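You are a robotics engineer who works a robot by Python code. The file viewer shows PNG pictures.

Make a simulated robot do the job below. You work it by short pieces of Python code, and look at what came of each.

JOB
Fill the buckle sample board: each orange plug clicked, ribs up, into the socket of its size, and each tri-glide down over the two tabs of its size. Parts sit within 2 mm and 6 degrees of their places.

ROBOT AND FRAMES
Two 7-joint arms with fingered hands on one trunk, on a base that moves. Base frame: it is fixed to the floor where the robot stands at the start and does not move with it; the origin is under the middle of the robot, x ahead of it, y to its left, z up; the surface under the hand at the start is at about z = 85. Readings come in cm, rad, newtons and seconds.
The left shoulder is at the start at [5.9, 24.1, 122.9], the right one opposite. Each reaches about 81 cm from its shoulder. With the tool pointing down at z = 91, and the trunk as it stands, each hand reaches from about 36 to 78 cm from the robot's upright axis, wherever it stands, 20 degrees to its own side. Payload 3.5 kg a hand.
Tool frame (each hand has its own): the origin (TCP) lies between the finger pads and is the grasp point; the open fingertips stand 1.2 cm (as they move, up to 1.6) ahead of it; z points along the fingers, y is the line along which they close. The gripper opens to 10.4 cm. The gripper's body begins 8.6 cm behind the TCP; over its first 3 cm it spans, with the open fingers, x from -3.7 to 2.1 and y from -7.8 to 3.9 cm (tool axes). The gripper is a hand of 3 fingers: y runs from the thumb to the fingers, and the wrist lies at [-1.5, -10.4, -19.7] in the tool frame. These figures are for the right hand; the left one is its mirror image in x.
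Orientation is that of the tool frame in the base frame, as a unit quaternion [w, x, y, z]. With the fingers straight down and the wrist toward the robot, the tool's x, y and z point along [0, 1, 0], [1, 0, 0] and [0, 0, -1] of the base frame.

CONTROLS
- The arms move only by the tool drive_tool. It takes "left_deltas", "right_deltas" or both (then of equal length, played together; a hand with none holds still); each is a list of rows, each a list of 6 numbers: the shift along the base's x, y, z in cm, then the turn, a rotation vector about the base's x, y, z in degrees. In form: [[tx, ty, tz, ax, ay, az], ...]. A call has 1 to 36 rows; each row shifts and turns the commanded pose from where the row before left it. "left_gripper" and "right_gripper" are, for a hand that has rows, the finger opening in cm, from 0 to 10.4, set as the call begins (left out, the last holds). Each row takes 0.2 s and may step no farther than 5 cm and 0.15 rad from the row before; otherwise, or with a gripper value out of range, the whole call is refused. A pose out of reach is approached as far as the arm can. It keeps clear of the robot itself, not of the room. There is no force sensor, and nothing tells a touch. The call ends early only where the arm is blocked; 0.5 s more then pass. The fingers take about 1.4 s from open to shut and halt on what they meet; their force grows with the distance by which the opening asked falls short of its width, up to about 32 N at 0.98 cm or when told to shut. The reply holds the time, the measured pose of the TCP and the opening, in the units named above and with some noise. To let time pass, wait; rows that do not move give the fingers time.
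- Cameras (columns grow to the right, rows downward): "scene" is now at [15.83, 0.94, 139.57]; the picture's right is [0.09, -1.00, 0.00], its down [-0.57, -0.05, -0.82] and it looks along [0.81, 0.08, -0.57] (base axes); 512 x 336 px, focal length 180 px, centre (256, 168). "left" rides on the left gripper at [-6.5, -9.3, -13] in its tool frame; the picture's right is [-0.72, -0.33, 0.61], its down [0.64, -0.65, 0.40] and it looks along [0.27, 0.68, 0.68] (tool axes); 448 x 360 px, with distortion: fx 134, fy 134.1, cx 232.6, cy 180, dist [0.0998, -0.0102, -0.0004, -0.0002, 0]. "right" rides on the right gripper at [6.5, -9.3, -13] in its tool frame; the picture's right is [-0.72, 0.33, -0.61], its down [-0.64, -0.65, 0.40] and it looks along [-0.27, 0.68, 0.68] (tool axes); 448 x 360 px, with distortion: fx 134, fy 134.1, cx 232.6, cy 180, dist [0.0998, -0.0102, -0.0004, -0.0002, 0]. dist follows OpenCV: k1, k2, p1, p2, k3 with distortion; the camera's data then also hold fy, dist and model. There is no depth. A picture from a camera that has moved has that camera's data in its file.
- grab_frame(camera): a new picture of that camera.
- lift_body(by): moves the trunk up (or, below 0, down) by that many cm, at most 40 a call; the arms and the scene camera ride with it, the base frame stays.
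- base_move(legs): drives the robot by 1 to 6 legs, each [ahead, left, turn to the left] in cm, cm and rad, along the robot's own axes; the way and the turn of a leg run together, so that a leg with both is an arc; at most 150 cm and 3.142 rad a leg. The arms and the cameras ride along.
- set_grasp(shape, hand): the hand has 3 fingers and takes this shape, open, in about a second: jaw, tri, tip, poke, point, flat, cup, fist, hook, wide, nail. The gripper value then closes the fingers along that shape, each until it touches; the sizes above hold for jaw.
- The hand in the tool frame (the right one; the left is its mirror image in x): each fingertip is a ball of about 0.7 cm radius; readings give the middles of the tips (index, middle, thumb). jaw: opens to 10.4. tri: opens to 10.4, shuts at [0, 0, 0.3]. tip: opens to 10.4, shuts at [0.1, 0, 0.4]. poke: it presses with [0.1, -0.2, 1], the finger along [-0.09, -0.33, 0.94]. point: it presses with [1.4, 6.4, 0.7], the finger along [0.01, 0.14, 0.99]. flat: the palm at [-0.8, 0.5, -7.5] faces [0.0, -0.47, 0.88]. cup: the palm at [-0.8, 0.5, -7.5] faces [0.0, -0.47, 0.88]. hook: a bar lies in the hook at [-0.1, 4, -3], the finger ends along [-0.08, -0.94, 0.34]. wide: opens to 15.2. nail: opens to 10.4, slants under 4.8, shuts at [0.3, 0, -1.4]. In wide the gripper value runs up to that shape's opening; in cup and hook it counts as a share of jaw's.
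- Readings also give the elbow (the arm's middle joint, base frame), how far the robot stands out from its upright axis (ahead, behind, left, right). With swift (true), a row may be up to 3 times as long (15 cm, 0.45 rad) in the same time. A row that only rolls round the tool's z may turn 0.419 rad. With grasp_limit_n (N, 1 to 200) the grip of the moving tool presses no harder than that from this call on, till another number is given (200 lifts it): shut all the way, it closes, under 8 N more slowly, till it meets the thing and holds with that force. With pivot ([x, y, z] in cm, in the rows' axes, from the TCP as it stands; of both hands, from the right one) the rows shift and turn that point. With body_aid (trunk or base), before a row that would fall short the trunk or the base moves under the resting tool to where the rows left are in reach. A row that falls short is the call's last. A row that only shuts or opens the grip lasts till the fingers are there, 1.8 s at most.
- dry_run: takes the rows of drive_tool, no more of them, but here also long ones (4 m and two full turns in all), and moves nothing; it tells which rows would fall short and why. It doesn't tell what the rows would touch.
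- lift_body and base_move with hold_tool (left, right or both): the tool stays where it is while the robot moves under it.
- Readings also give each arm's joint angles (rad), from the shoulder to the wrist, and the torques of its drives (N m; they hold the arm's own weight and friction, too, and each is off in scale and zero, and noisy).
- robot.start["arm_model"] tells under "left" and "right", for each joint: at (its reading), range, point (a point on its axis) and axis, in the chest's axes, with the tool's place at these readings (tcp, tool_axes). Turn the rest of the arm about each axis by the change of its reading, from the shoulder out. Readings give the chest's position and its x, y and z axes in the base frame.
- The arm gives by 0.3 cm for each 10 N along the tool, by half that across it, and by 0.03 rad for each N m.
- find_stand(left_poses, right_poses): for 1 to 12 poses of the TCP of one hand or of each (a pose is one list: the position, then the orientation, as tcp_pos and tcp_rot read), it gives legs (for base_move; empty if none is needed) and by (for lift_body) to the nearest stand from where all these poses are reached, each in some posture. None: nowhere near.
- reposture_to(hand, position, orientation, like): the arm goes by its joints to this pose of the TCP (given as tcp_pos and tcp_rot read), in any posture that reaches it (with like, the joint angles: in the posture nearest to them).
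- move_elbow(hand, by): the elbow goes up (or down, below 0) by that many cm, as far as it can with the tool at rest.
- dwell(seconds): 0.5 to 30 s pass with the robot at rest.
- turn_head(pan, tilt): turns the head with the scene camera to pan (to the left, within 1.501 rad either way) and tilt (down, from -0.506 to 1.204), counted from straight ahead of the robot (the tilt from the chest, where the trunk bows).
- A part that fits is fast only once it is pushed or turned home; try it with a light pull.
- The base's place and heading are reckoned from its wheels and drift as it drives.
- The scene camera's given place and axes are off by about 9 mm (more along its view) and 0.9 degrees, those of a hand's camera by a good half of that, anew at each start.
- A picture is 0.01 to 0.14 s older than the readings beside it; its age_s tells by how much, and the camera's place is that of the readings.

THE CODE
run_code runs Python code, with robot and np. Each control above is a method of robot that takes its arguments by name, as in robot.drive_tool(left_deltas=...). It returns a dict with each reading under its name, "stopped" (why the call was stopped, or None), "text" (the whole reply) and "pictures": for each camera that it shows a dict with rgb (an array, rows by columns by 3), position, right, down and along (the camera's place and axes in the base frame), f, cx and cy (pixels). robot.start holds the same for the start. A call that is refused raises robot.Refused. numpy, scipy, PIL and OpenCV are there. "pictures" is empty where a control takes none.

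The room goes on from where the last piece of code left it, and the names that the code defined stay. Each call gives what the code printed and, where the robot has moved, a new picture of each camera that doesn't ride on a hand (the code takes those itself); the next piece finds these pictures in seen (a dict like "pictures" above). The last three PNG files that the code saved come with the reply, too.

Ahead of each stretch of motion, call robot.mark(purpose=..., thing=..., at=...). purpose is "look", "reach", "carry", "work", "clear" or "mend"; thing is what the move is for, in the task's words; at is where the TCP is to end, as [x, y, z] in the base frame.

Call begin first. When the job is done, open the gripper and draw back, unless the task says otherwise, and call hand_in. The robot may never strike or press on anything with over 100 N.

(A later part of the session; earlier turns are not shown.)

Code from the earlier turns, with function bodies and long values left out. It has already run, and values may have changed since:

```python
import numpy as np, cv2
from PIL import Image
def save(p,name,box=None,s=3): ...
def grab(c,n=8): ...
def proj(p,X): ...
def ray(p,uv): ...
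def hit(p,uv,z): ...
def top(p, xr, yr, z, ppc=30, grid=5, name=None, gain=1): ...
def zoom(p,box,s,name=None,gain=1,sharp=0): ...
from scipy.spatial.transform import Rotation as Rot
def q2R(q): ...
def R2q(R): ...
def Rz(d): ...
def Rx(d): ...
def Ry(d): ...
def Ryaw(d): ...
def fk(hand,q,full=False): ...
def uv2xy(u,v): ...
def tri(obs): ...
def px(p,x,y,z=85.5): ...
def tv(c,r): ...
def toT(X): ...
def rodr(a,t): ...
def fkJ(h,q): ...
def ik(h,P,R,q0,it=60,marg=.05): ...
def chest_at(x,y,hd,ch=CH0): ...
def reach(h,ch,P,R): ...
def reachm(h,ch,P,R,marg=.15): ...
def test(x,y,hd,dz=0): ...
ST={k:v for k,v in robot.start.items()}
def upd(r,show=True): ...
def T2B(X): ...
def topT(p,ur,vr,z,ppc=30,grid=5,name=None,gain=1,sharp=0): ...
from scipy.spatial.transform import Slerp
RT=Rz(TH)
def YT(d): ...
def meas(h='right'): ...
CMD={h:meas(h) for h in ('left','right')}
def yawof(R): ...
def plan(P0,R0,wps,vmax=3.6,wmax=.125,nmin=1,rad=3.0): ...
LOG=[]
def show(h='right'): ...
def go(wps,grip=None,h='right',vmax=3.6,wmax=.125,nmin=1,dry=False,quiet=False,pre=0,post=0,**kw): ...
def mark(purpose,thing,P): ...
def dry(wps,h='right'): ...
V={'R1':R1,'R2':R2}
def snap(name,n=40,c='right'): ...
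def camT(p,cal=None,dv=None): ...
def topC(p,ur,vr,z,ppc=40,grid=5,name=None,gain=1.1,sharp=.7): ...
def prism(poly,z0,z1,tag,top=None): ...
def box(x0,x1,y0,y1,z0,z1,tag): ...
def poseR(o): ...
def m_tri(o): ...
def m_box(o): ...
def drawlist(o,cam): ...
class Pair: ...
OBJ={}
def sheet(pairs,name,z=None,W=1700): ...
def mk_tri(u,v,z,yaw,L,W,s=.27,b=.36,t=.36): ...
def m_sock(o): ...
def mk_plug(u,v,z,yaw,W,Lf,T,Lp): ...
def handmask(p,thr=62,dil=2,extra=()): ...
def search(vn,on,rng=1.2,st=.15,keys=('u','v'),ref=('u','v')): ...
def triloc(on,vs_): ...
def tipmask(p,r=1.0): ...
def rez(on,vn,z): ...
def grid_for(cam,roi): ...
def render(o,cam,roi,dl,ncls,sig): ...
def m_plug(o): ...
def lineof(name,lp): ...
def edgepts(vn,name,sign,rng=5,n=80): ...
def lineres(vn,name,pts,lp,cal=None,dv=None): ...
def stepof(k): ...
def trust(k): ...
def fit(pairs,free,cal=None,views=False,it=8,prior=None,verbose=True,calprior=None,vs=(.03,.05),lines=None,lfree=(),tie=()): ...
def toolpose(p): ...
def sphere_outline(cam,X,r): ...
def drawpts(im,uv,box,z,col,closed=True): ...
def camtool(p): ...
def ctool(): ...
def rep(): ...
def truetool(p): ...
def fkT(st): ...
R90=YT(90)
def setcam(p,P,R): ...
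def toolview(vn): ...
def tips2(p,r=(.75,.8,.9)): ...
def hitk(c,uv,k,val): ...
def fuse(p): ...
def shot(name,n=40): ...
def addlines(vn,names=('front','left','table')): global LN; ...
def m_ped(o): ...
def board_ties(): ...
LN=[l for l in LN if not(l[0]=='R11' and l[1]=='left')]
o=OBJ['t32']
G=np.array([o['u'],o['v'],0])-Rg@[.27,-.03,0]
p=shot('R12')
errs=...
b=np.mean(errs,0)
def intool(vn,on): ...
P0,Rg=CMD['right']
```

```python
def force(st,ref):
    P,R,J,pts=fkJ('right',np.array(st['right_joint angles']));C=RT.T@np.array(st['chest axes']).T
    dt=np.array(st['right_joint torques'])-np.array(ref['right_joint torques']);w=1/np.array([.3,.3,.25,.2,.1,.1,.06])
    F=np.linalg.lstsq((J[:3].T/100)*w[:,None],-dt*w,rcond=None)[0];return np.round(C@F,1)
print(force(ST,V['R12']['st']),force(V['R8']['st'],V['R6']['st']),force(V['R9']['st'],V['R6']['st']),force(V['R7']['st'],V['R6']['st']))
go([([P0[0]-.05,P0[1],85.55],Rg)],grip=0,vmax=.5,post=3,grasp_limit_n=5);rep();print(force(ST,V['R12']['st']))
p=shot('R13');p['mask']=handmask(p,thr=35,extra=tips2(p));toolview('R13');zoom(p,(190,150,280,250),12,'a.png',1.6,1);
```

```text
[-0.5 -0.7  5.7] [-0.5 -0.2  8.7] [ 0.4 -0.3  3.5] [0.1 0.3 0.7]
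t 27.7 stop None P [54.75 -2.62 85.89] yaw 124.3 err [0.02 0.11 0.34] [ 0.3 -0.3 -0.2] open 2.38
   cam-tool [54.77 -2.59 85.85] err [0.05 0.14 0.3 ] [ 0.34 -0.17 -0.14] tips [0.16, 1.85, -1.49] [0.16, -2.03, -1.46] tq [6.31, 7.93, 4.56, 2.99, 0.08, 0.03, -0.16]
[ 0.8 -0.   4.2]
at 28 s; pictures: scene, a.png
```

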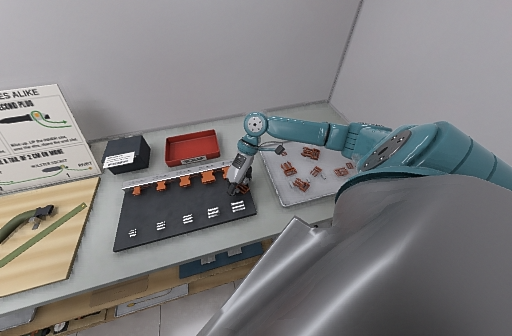

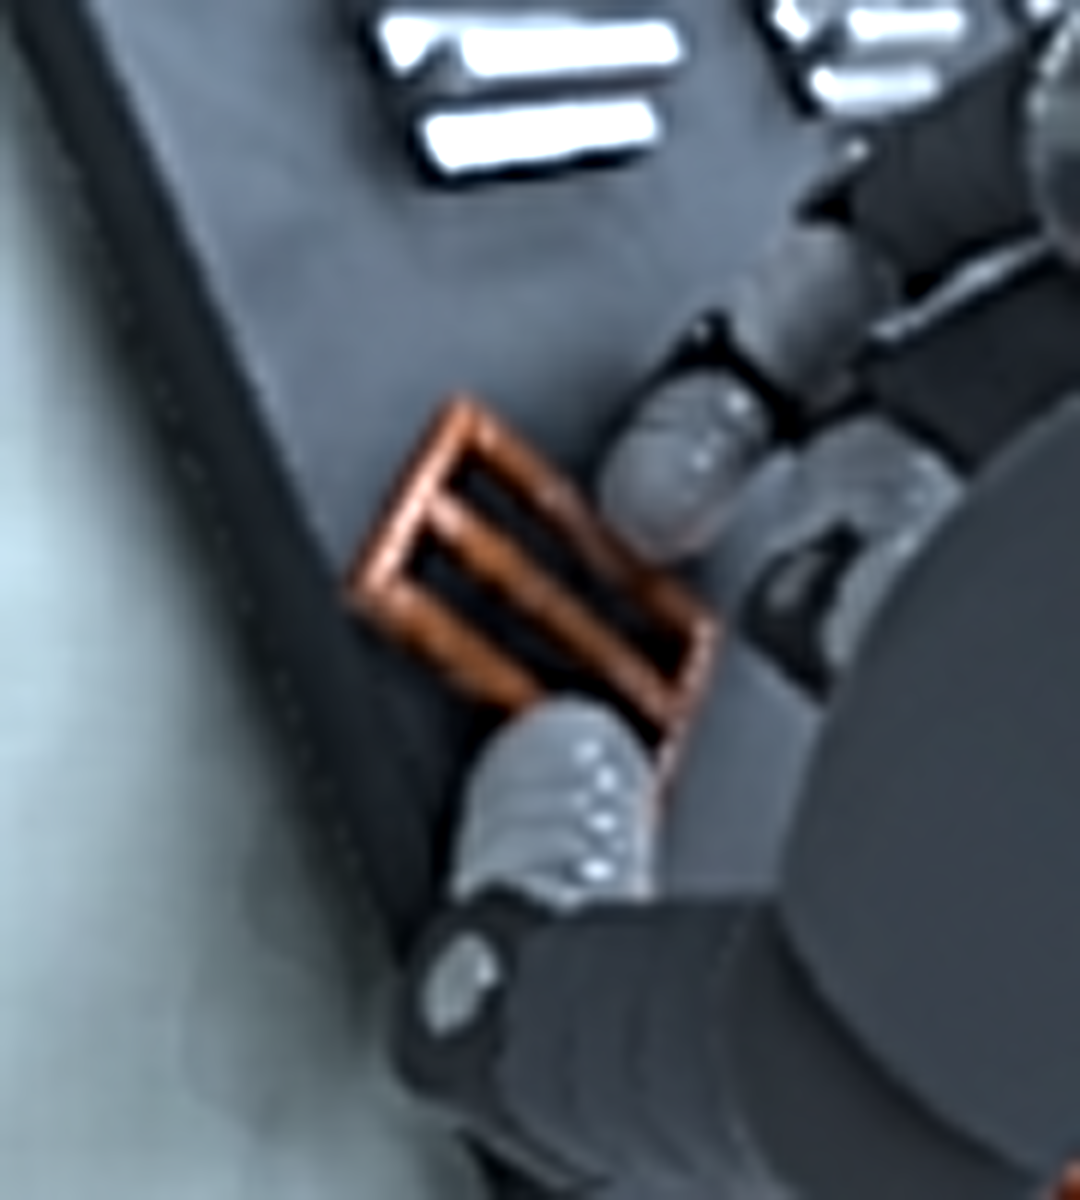

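```python
mark('carry','32 mm tri-glide',[48.3,7.2,86.6])
go([([P0[0]-.05,P0[1],88.4],Rg)],vmax=.9,grasp_limit_n=2);rep()
p=shot('R14');p['mask']=handmask(p,thr=35,extra=tips2(p));toolview('R14')
a=zoom(V['R13'],(205,170,265,235),13,None,1.6,1);b=zoom(p,(205,170,265,235),13,None,1.6,1);Image.fromarray(np.hstack([a,b])).save('a.png')
OBJ['h']=dict(OBJ['t32'])
for vn in('R13h','R14h'):
    OBJ['h'].update(u=-.3,v=-.1,z=.8,yaw=-90,pitch=0,roll=0)
    fit([Pair(vn,'h')],{'h':['u','v','yaw']},it=5)
    fit([Pair(vn,'h')],{'h':['u','v','z','yaw','pitch','roll']},it=6,prior={('h','v'):(-.09,.08)})
sheet([Pair('R14h','h')],'b.png',z=10)
```

```text
t 29.0 stop None P [54.69 -2.78 88.21] yaw 124.5 err [-0.03 -0.05 -0.19] [ 0.1 -0.2 -0. ] open 2.33
   cam-tool [54.71 -2.7  88.21] err [-0.01  0.03 -0.19] [ 0.23 -0.3  -0.11] tips [0.22, 1.74, -1.4] [0.16, -2.03, -1.46] tq [8.86, 8.23, 5.8, 3.22, 0.5, 0.12, -0.14]
h u=-0.29(0.05) v=-0.23(0.04) yaw=-90.70(1.08)
cost 43.1 rms [('R13h', 'h', 4.5)]
h u=-0.08(0.07) v=-0.09(0.08) z=0.61(0.11) yaw=-91.66(1.80) pitch=3.81(2.86) roll=0.87(2.32)
cost 41.3 rms [('R13h', 'h', 4.4)]
h u=-0.59(0.04) v=-0.19(0.04) yaw=-80.13(1.24)
cost 47.9 rms [('R14h', 'h', 4.3)]
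h u=-0.47(0.05) v=-0.07(0.08) z=0.69(0.11) yaw=-88.89(1.47) pitch=-1.01(1.60) roll=17.02(2.39)
cost 24.6 rms [('R14h', 'h', 3.0)]
at 29 s; pictures: scene, a.png, b.png
```

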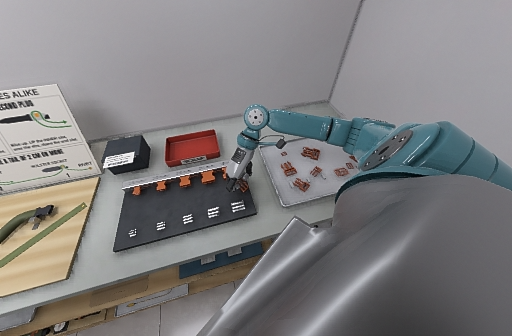

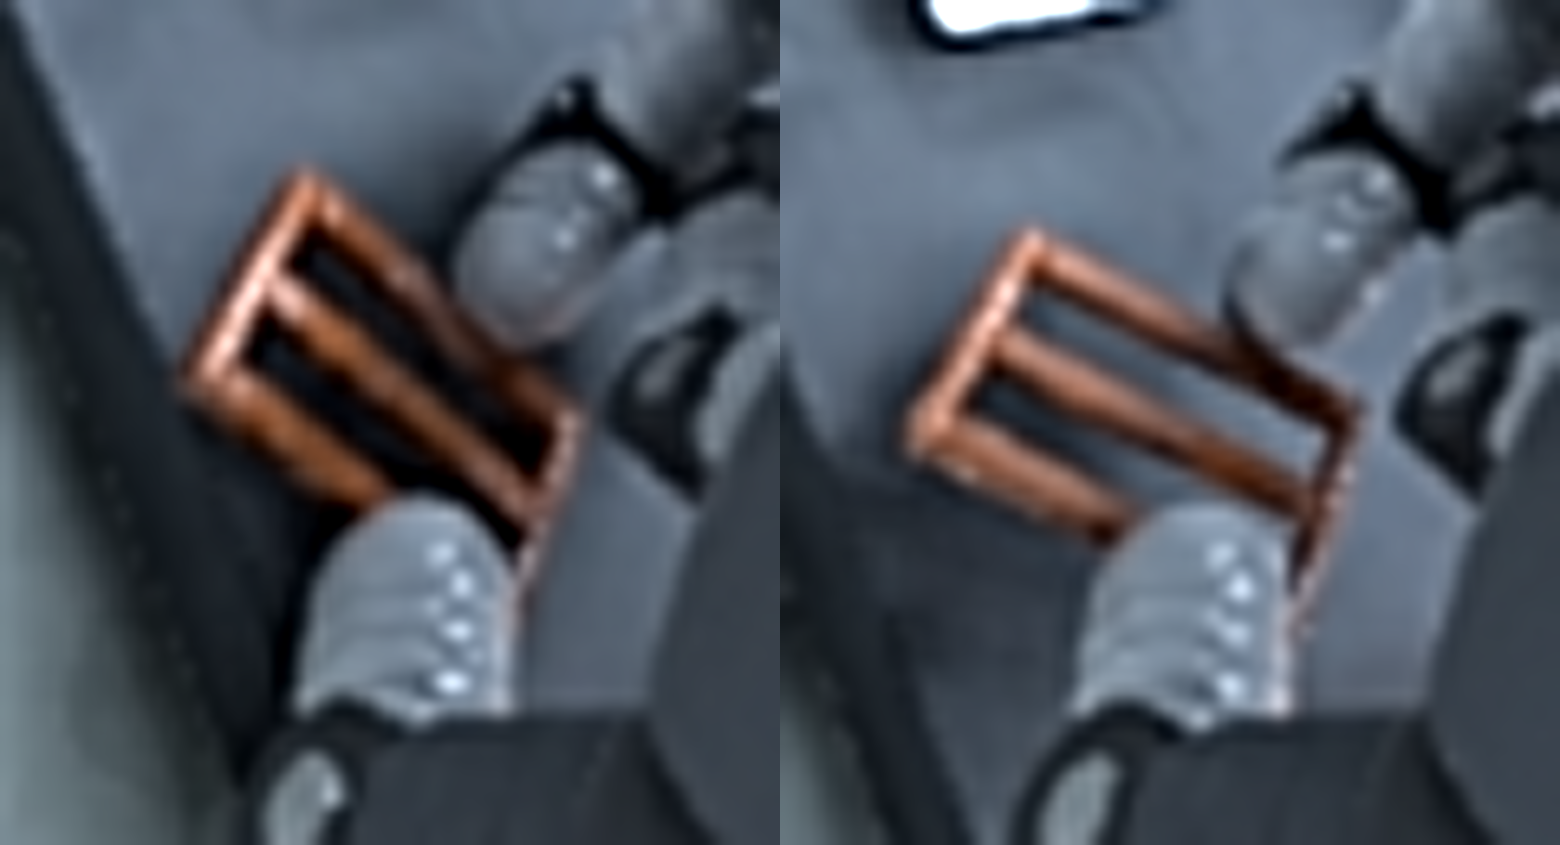

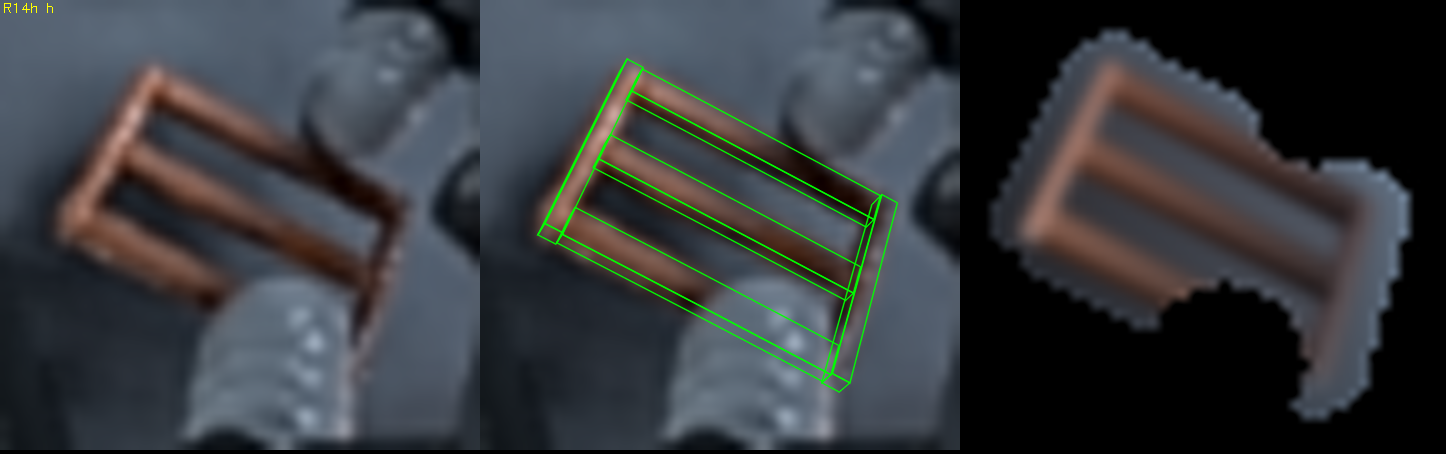

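```python
print({k:v for k,v in robot.dry_run(right_deltas=[[0,0,0,0,0,0]]).items() if k!='pictures'})
q=grab('right',40);d=np.abs(q['img']-V['R14']['img'])[180:225,210:255];print(d.mean(),d.max())
ims=[];b=np.array((205,170,265,235))
for vn in('R13h','R14h','R10h'):
    p=V[vn];cam=camT(p);im=zoom(p,b,9,None,1.7,1).copy()
    for t,r in zip(p['st']['right_fingertips'][::2],(.6,.75)): drawpts(im,sphere_outline(cam,R90@np.array(t),r),b,9,(255,255,0))
    ims.append(im)
Image.fromarray(np.hstack(ims)).save('a.png')
S=grab('scene',10);zoom(S,(210,150,280,220),14,'b.png',1.5,0);
```

```text
{'stopped': None, 'text': 'every row is in reach\nright fingertips at the last pose, as now bent (base frame): [[51.2, 15.7, 89.8], [53.6, 15.2, 93.6], [54.2, 13.4, 89.9]]', 'every row is in reach': '', 'right fingertips at the last pose, as now bent (base frame)': [[51.2, 15.7, 89.8], [53.6, 15.2, 93.6], [54.2, 13.4, 89.9]]}
0.15516871 0.75
at 29 s; pictures: scene, a.png, b.png
```

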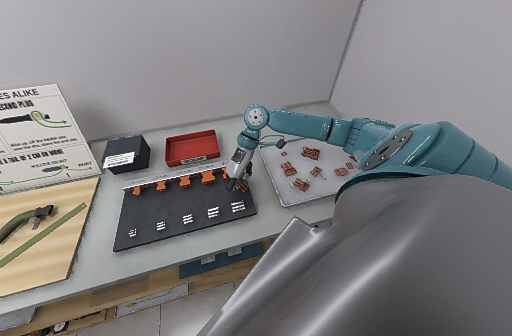

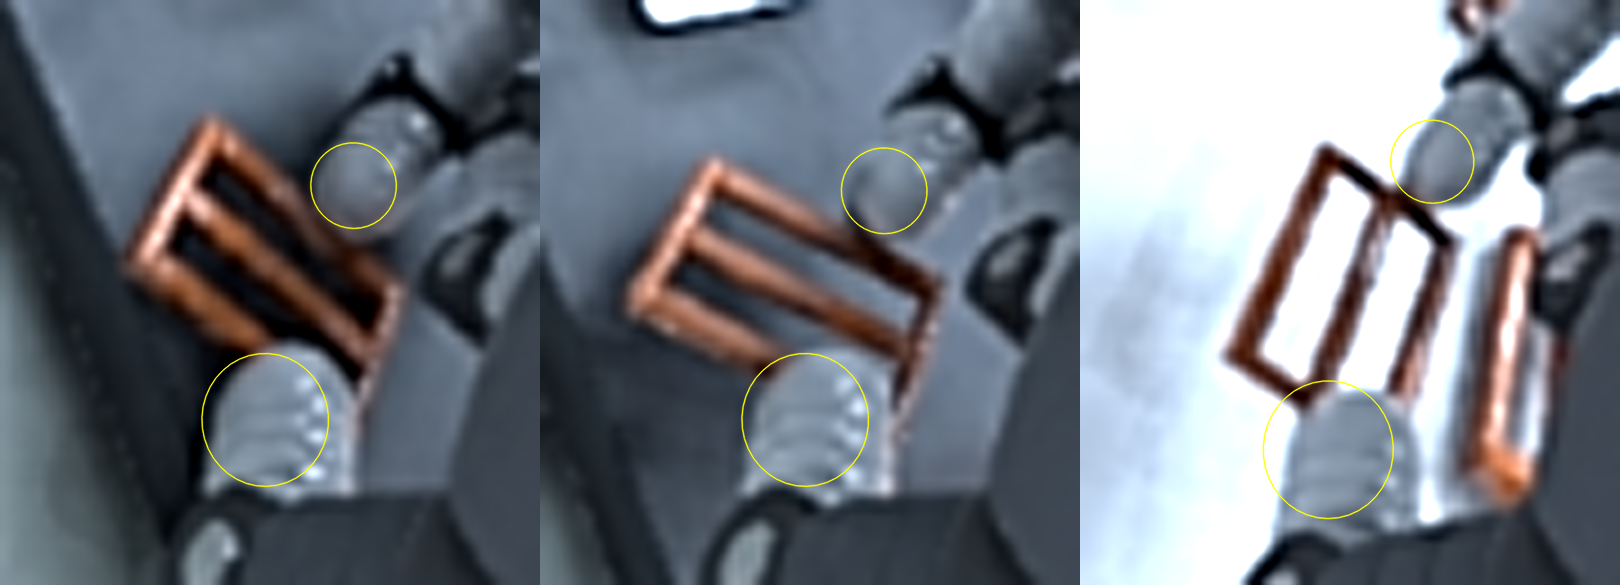

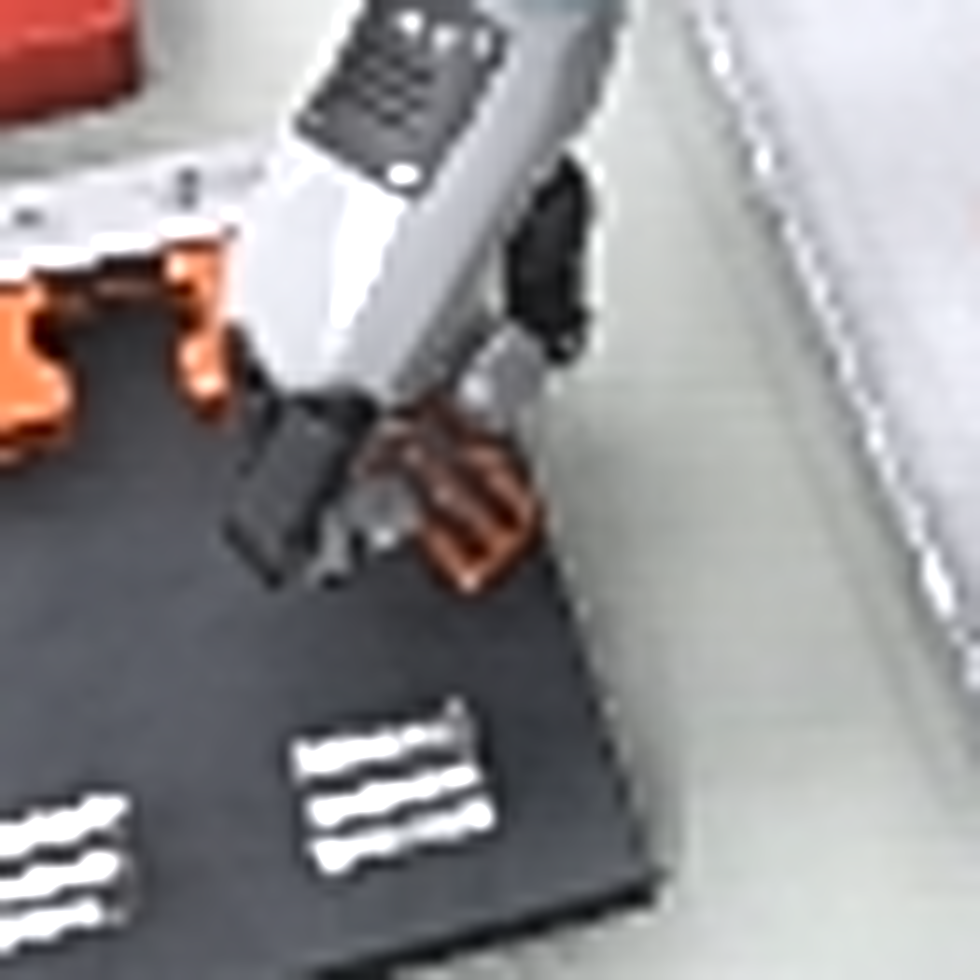

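```python
def toolfor(h,Pt,Rt):
    Rh=poseR(h);Rr=Rt@Rh.T
    return np.array(Pt)-Rr@np.array([h[k] for k in 'uvz']),Rr@R90
b=OBJ['b32'];h=OBJ['h']
Pt,Rt=toolfor(h,[b['u'],b['v'],89.3],Rz(b['yaw']));print(Pt,yawof(Rt),Rt[:,2])
P0,Rg=CMD['right'];mid=((P0+Pt)/2+[.5,0,.8],Slerp([0,1],Rot.from_matrix([Rg,Rt]))(.5).as_matrix())
dry([mid,(Pt,Rt),(Pt-[0,0,2],Rt)])
```

```text
[48.2225663   7.44904293 88.50140466] 178.38774125407687 [-0.01891333 -0.29257312 -0.95605609]
every row is in reach
right fingertips at the last pose, as now bent (base frame): [[41.6, 22.1, 87.9], [43.1, 24.8, 91.2], [45.2, 23.2, 87.9]]
at 29 s; pictures: scene
```

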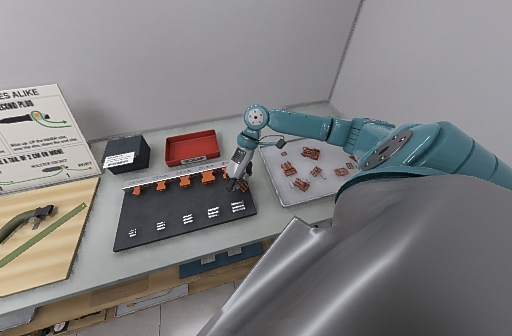

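```python
go([mid,(Pt,Rt)],vmax=3,wmax=.14,grasp_limit_n=4);rep()
def shotb(name,n=40,thr=35):
    p=shot(name,n);p['mask']=handmask(p,thr=thr,extra=tips3(p));toolview(name);return p
def tips3(p):
    q=dict(p);setcam(q,np.zeros(3),R90);q['dv']=np.zeros(6);cam=camT(q);ex=[]
    for t,rr,d in zip(p['st']['right_fingertips'],(.7,.8,.88),((.3,.3),(.5,.5),(2.3,0.2))):
        X=R90@np.array(t);uv=proj(cam,X);ex.append((uv[0]+d[0],uv[1]+d[1],rr*134/((X-cam['position'])@cam['along'])))
    ex.append((ex[2][0]-1.5,ex[2][1]+8,ex[2][2]+.5))
    return ex
p=shotb('R15');zoom(p,(0,0,448,360),3,'a.png',1.2,.7);zoom(p,(190,155,280,250),12,'b.png',1.5,1);
```

```text
t 31.3 stop None P [48.27  7.34 88.46] yaw 178.3 err [ 0.05 -0.11 -0.04] [ 0.  -0.1 -0.1] open 2.0
   cam-tool [48.24  7.15 88.54] err [ 0.01 -0.3   0.04] [-0.08  0.08  0.21] tips [0.26, 1.67, -1.33] [0.23, -1.89, -1.38] tq [14.34, 0.79, 5.48, 2.63, 0.36, -0.36, -0.21]
at 31 s; pictures: scene, a.png, b.png
```

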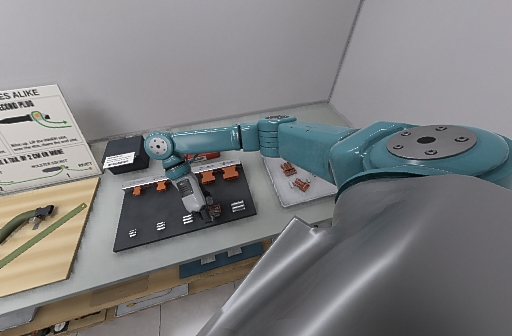

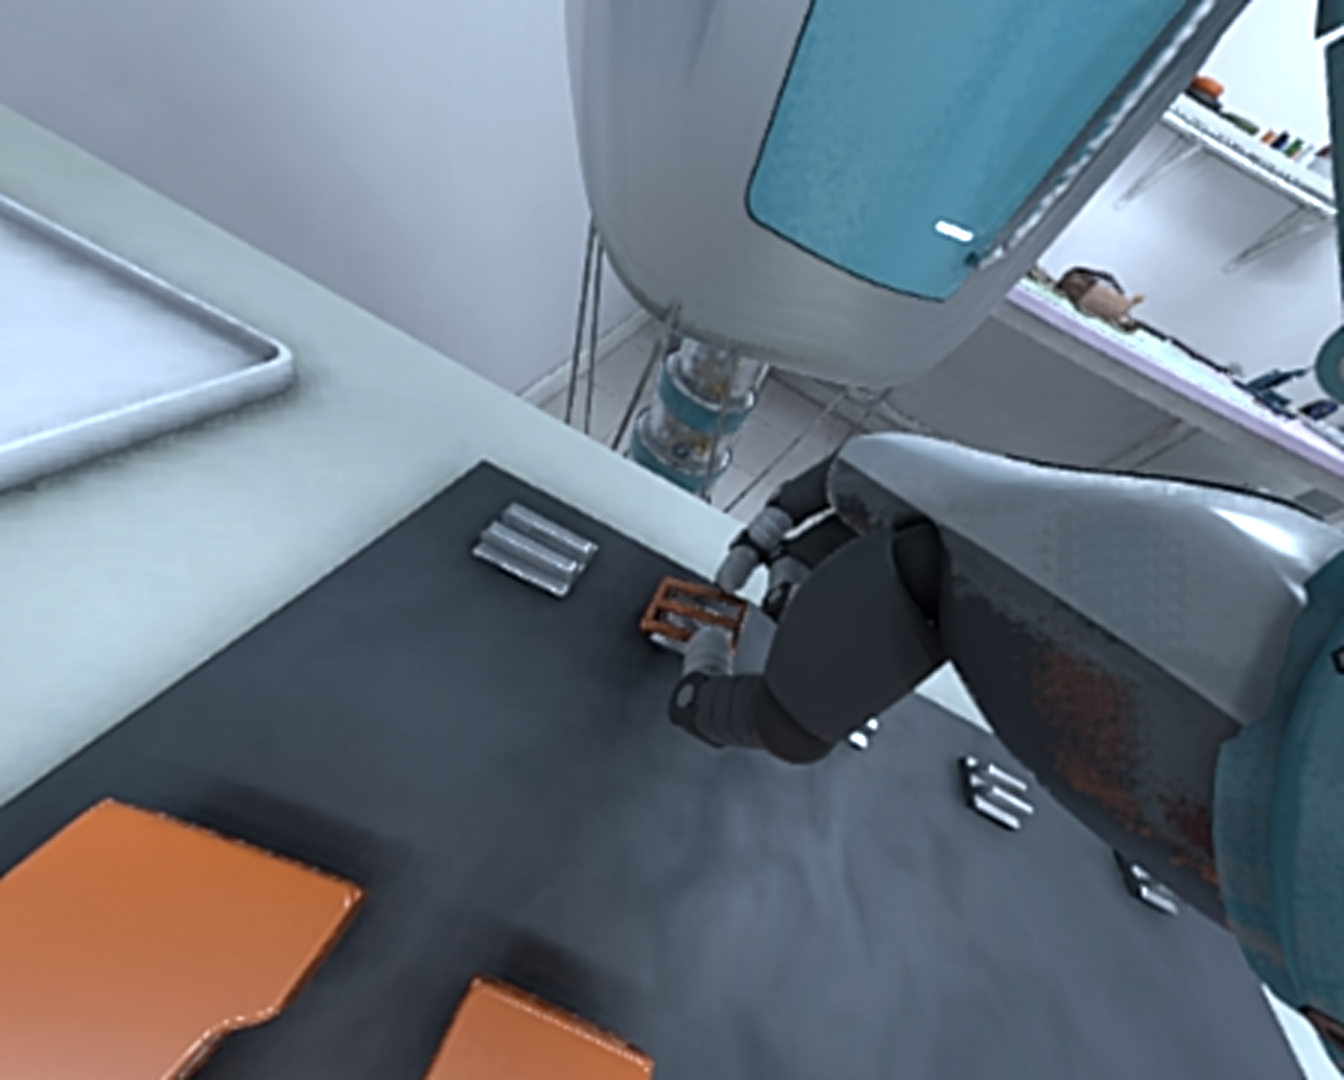

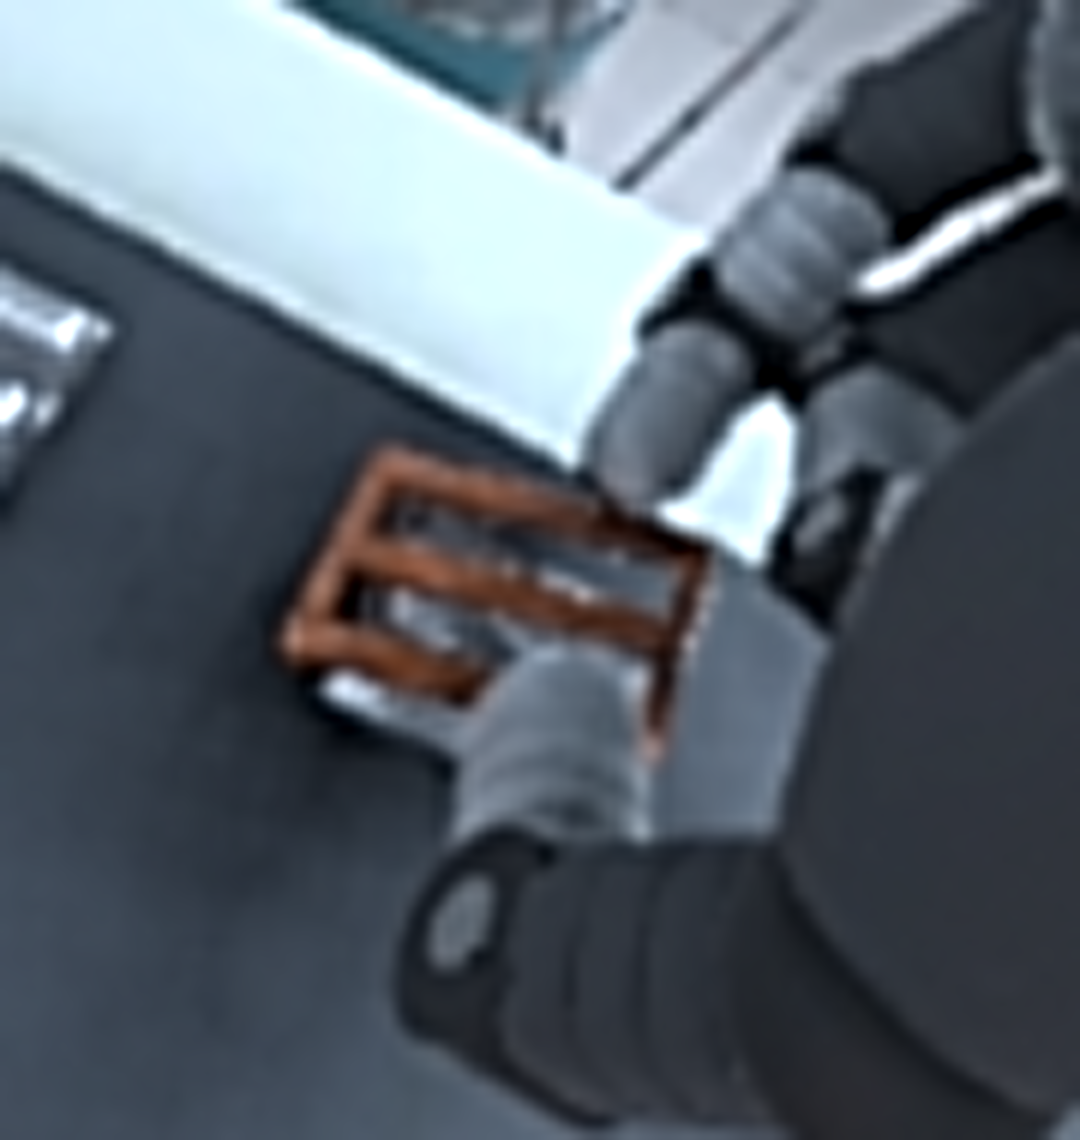

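```python
addlines('R15',('front','table'))
vp=[Pair('R15',on) for on in('b38','b20','s38','s32')]
fit(vp,{},views=['R15'],vs=(.2,.2),it=8,lines=[l for l in LN if l[0]=='R15'])
print(truetool(V['R15'])[0])
OBJ['h'].update(roll=35);
fit([Pair('R15h','h')],{'h':['u','z','yaw','pitch','roll']},it=8)
fit([Pair('R15h','h')],{'h':['u','v','z','yaw','pitch','roll']},it=6,prior={('h','v'):(-.11,.08)})
def world(vn,h):
    P,R=truetool(V[vn]);Rr=R@R90.T;X=P+Rr@np.array([h[k] for k in 'uvz']);Rw=Rr@poseR(h)
    return X,Rw,Rot.from_matrix(Rw).as_euler('ZYX',degrees=True)
X,Rw,e=world('R15',OBJ['h']);print(np.round(X,2),np.round(e,1))
sheet(vp+[Pair('R15h','h')],'a.png',z=5)
```

```text
R15 front 45 34 [ 0.27  0.45 -0.59] 0.06
R15 table 70 64 [ 0.07  0.12 -0.53] 0.06
R15 [-0.2  -0.07 -0.1  -0.32  0.18 -0.03]; cost 384.6 rms [('R15', 'b38', 5.3), ('R15', 'b20', 5.1), ('R15', 's38', 2.9), ('R15', 's32', 3.3)]
[48.39683931  7.09372831 88.4949175 ]
h u=-0.34(0.04) z=0.36(0.05) yaw=-89.90(1.62) pitch=-1.10(2.18) roll=40.23(3.06)
cost 30.0 rms [('R15h', 'h', 3.5)]
h u=-0.29(0.07) v=-0.09(0.08) z=0.26(0.13) yaw=-89.31(1.73) pitch=-0.24(2.56) roll=37.98(3.45)
cost 25.0 rms [('R15h', 'h', 3.2)]
[48.48  6.89 88.83] [-1.   0.4 21.2]
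at 31 s; pictures: none, as the robot has not moved
```

View /workdir/runs/start0/a.png

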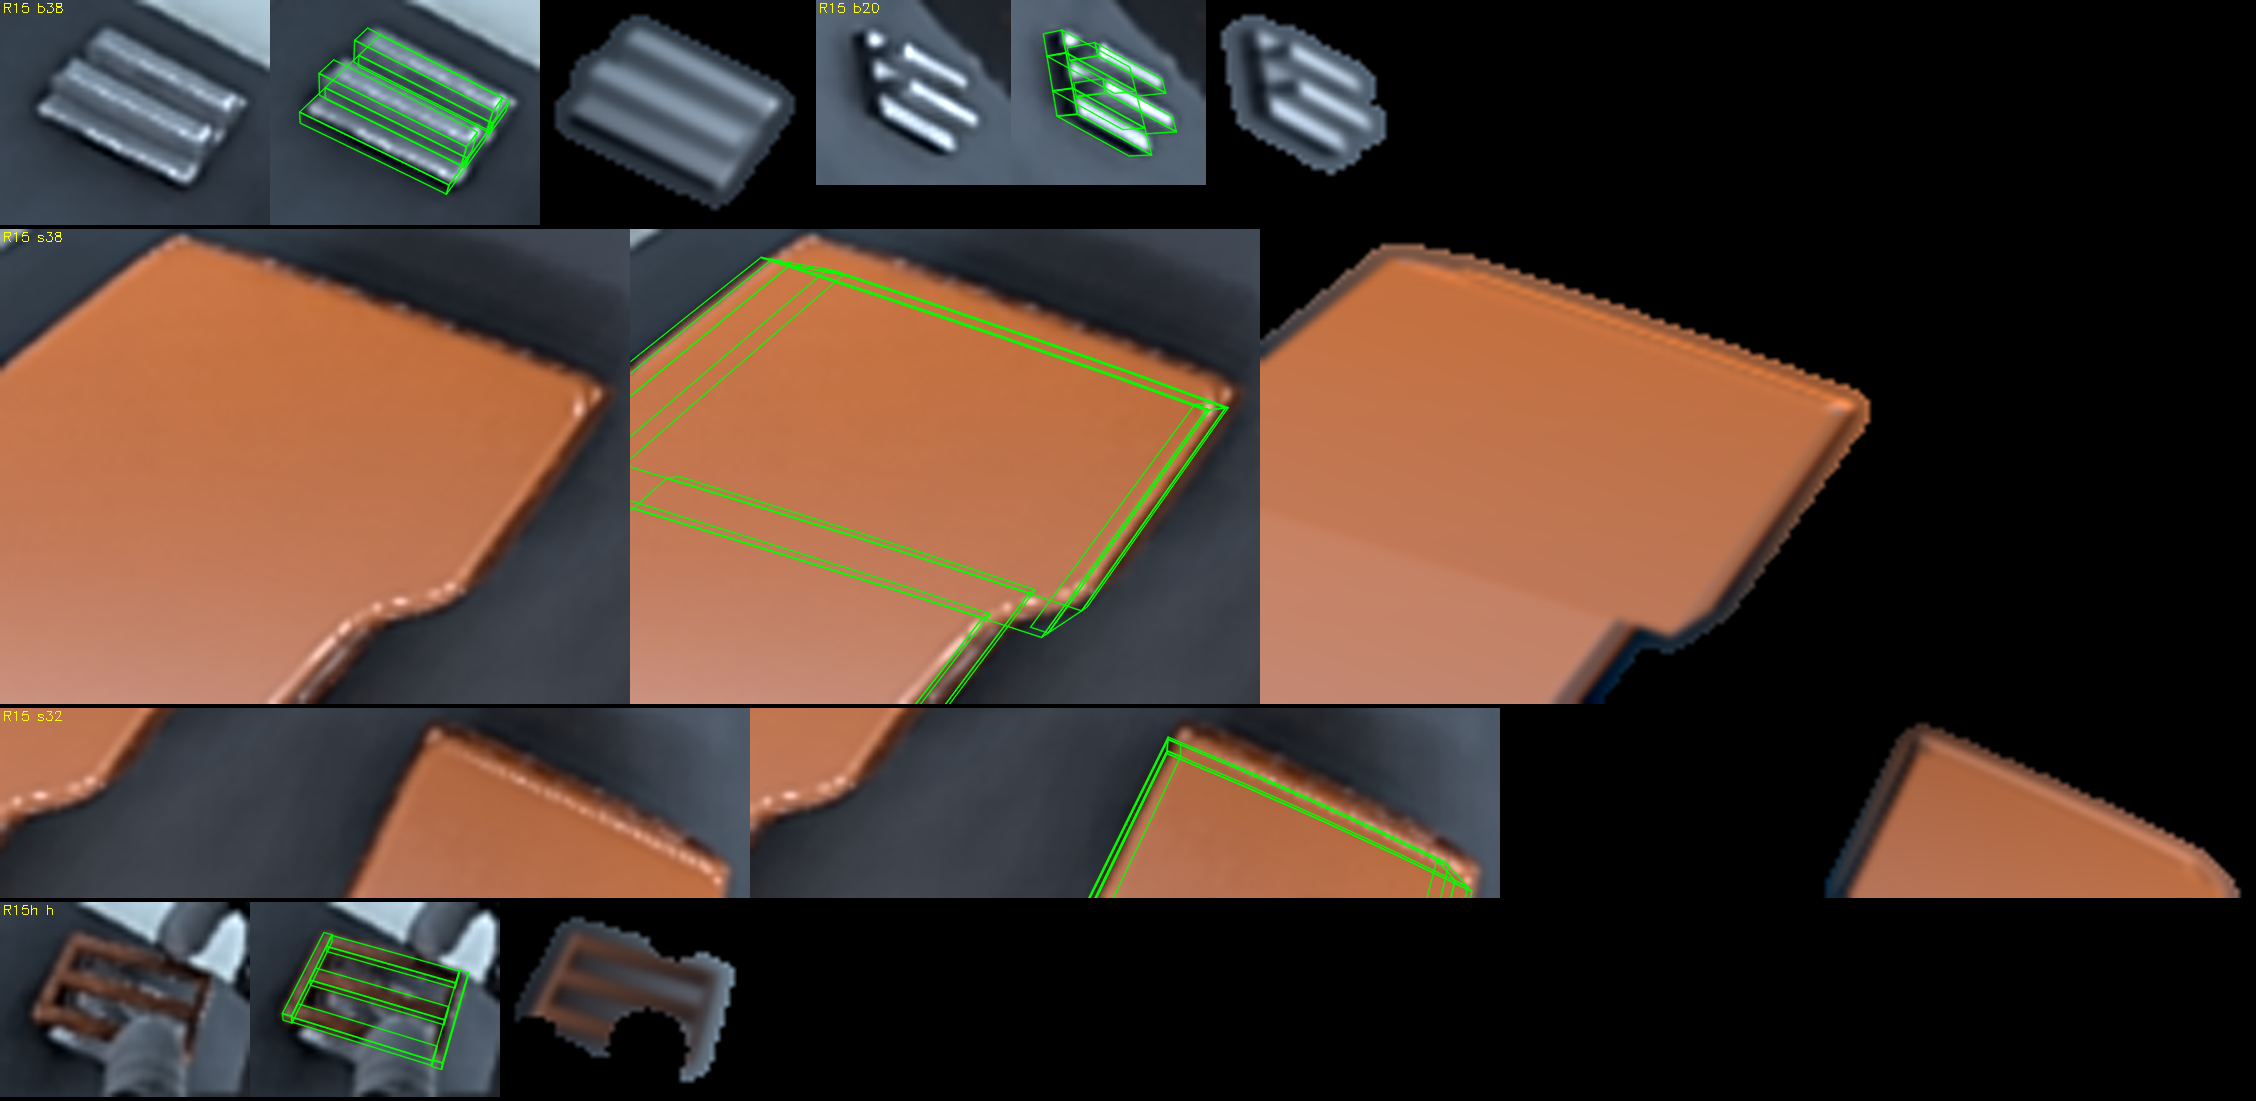

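```python
V['R15']['dv']=np.zeros(6)
vp=[Pair('R15',on) for on in('b38','b20','b15')]
fit(vp,{},views=['R15'],vs=(.2,.15),it=8,lines=[l for l in LN if l[0]=='R15']);print(truetool(V['R15'])[0])
for on in('s38','s32'):
    o=search('R15',on,.5,.1);print(on,o['u'],o['v'],OBJ[on]['u'],OBJ[on]['v'])
topC(V['R15'],(55,64),(-5,11),89.1,90,grid=1,name='a.png');
topC(V['R15'],(44,52),(-4,12),88.1,90,grid=1,name='b.png',gain=1.5);
```

```text
R15 [-0.29 -0.08 -0.26 -0.18  0.2  -0.12]; cost 105.1 rms [('R15', 'b38', 4.9), ('R15', 'b20', 5.1), ('R15', 'b15', 5.0)]
[48.49446858  6.98961913 88.60333355]
s38 58.48434906113039 -0.3523916304163406 58.56187637332214 -0.3324295333076472
s32 59.06080797872291 7.102088265122656 59.06750518492889 7.154206519780832
at 31 s; pictures: a.png, b.png
```

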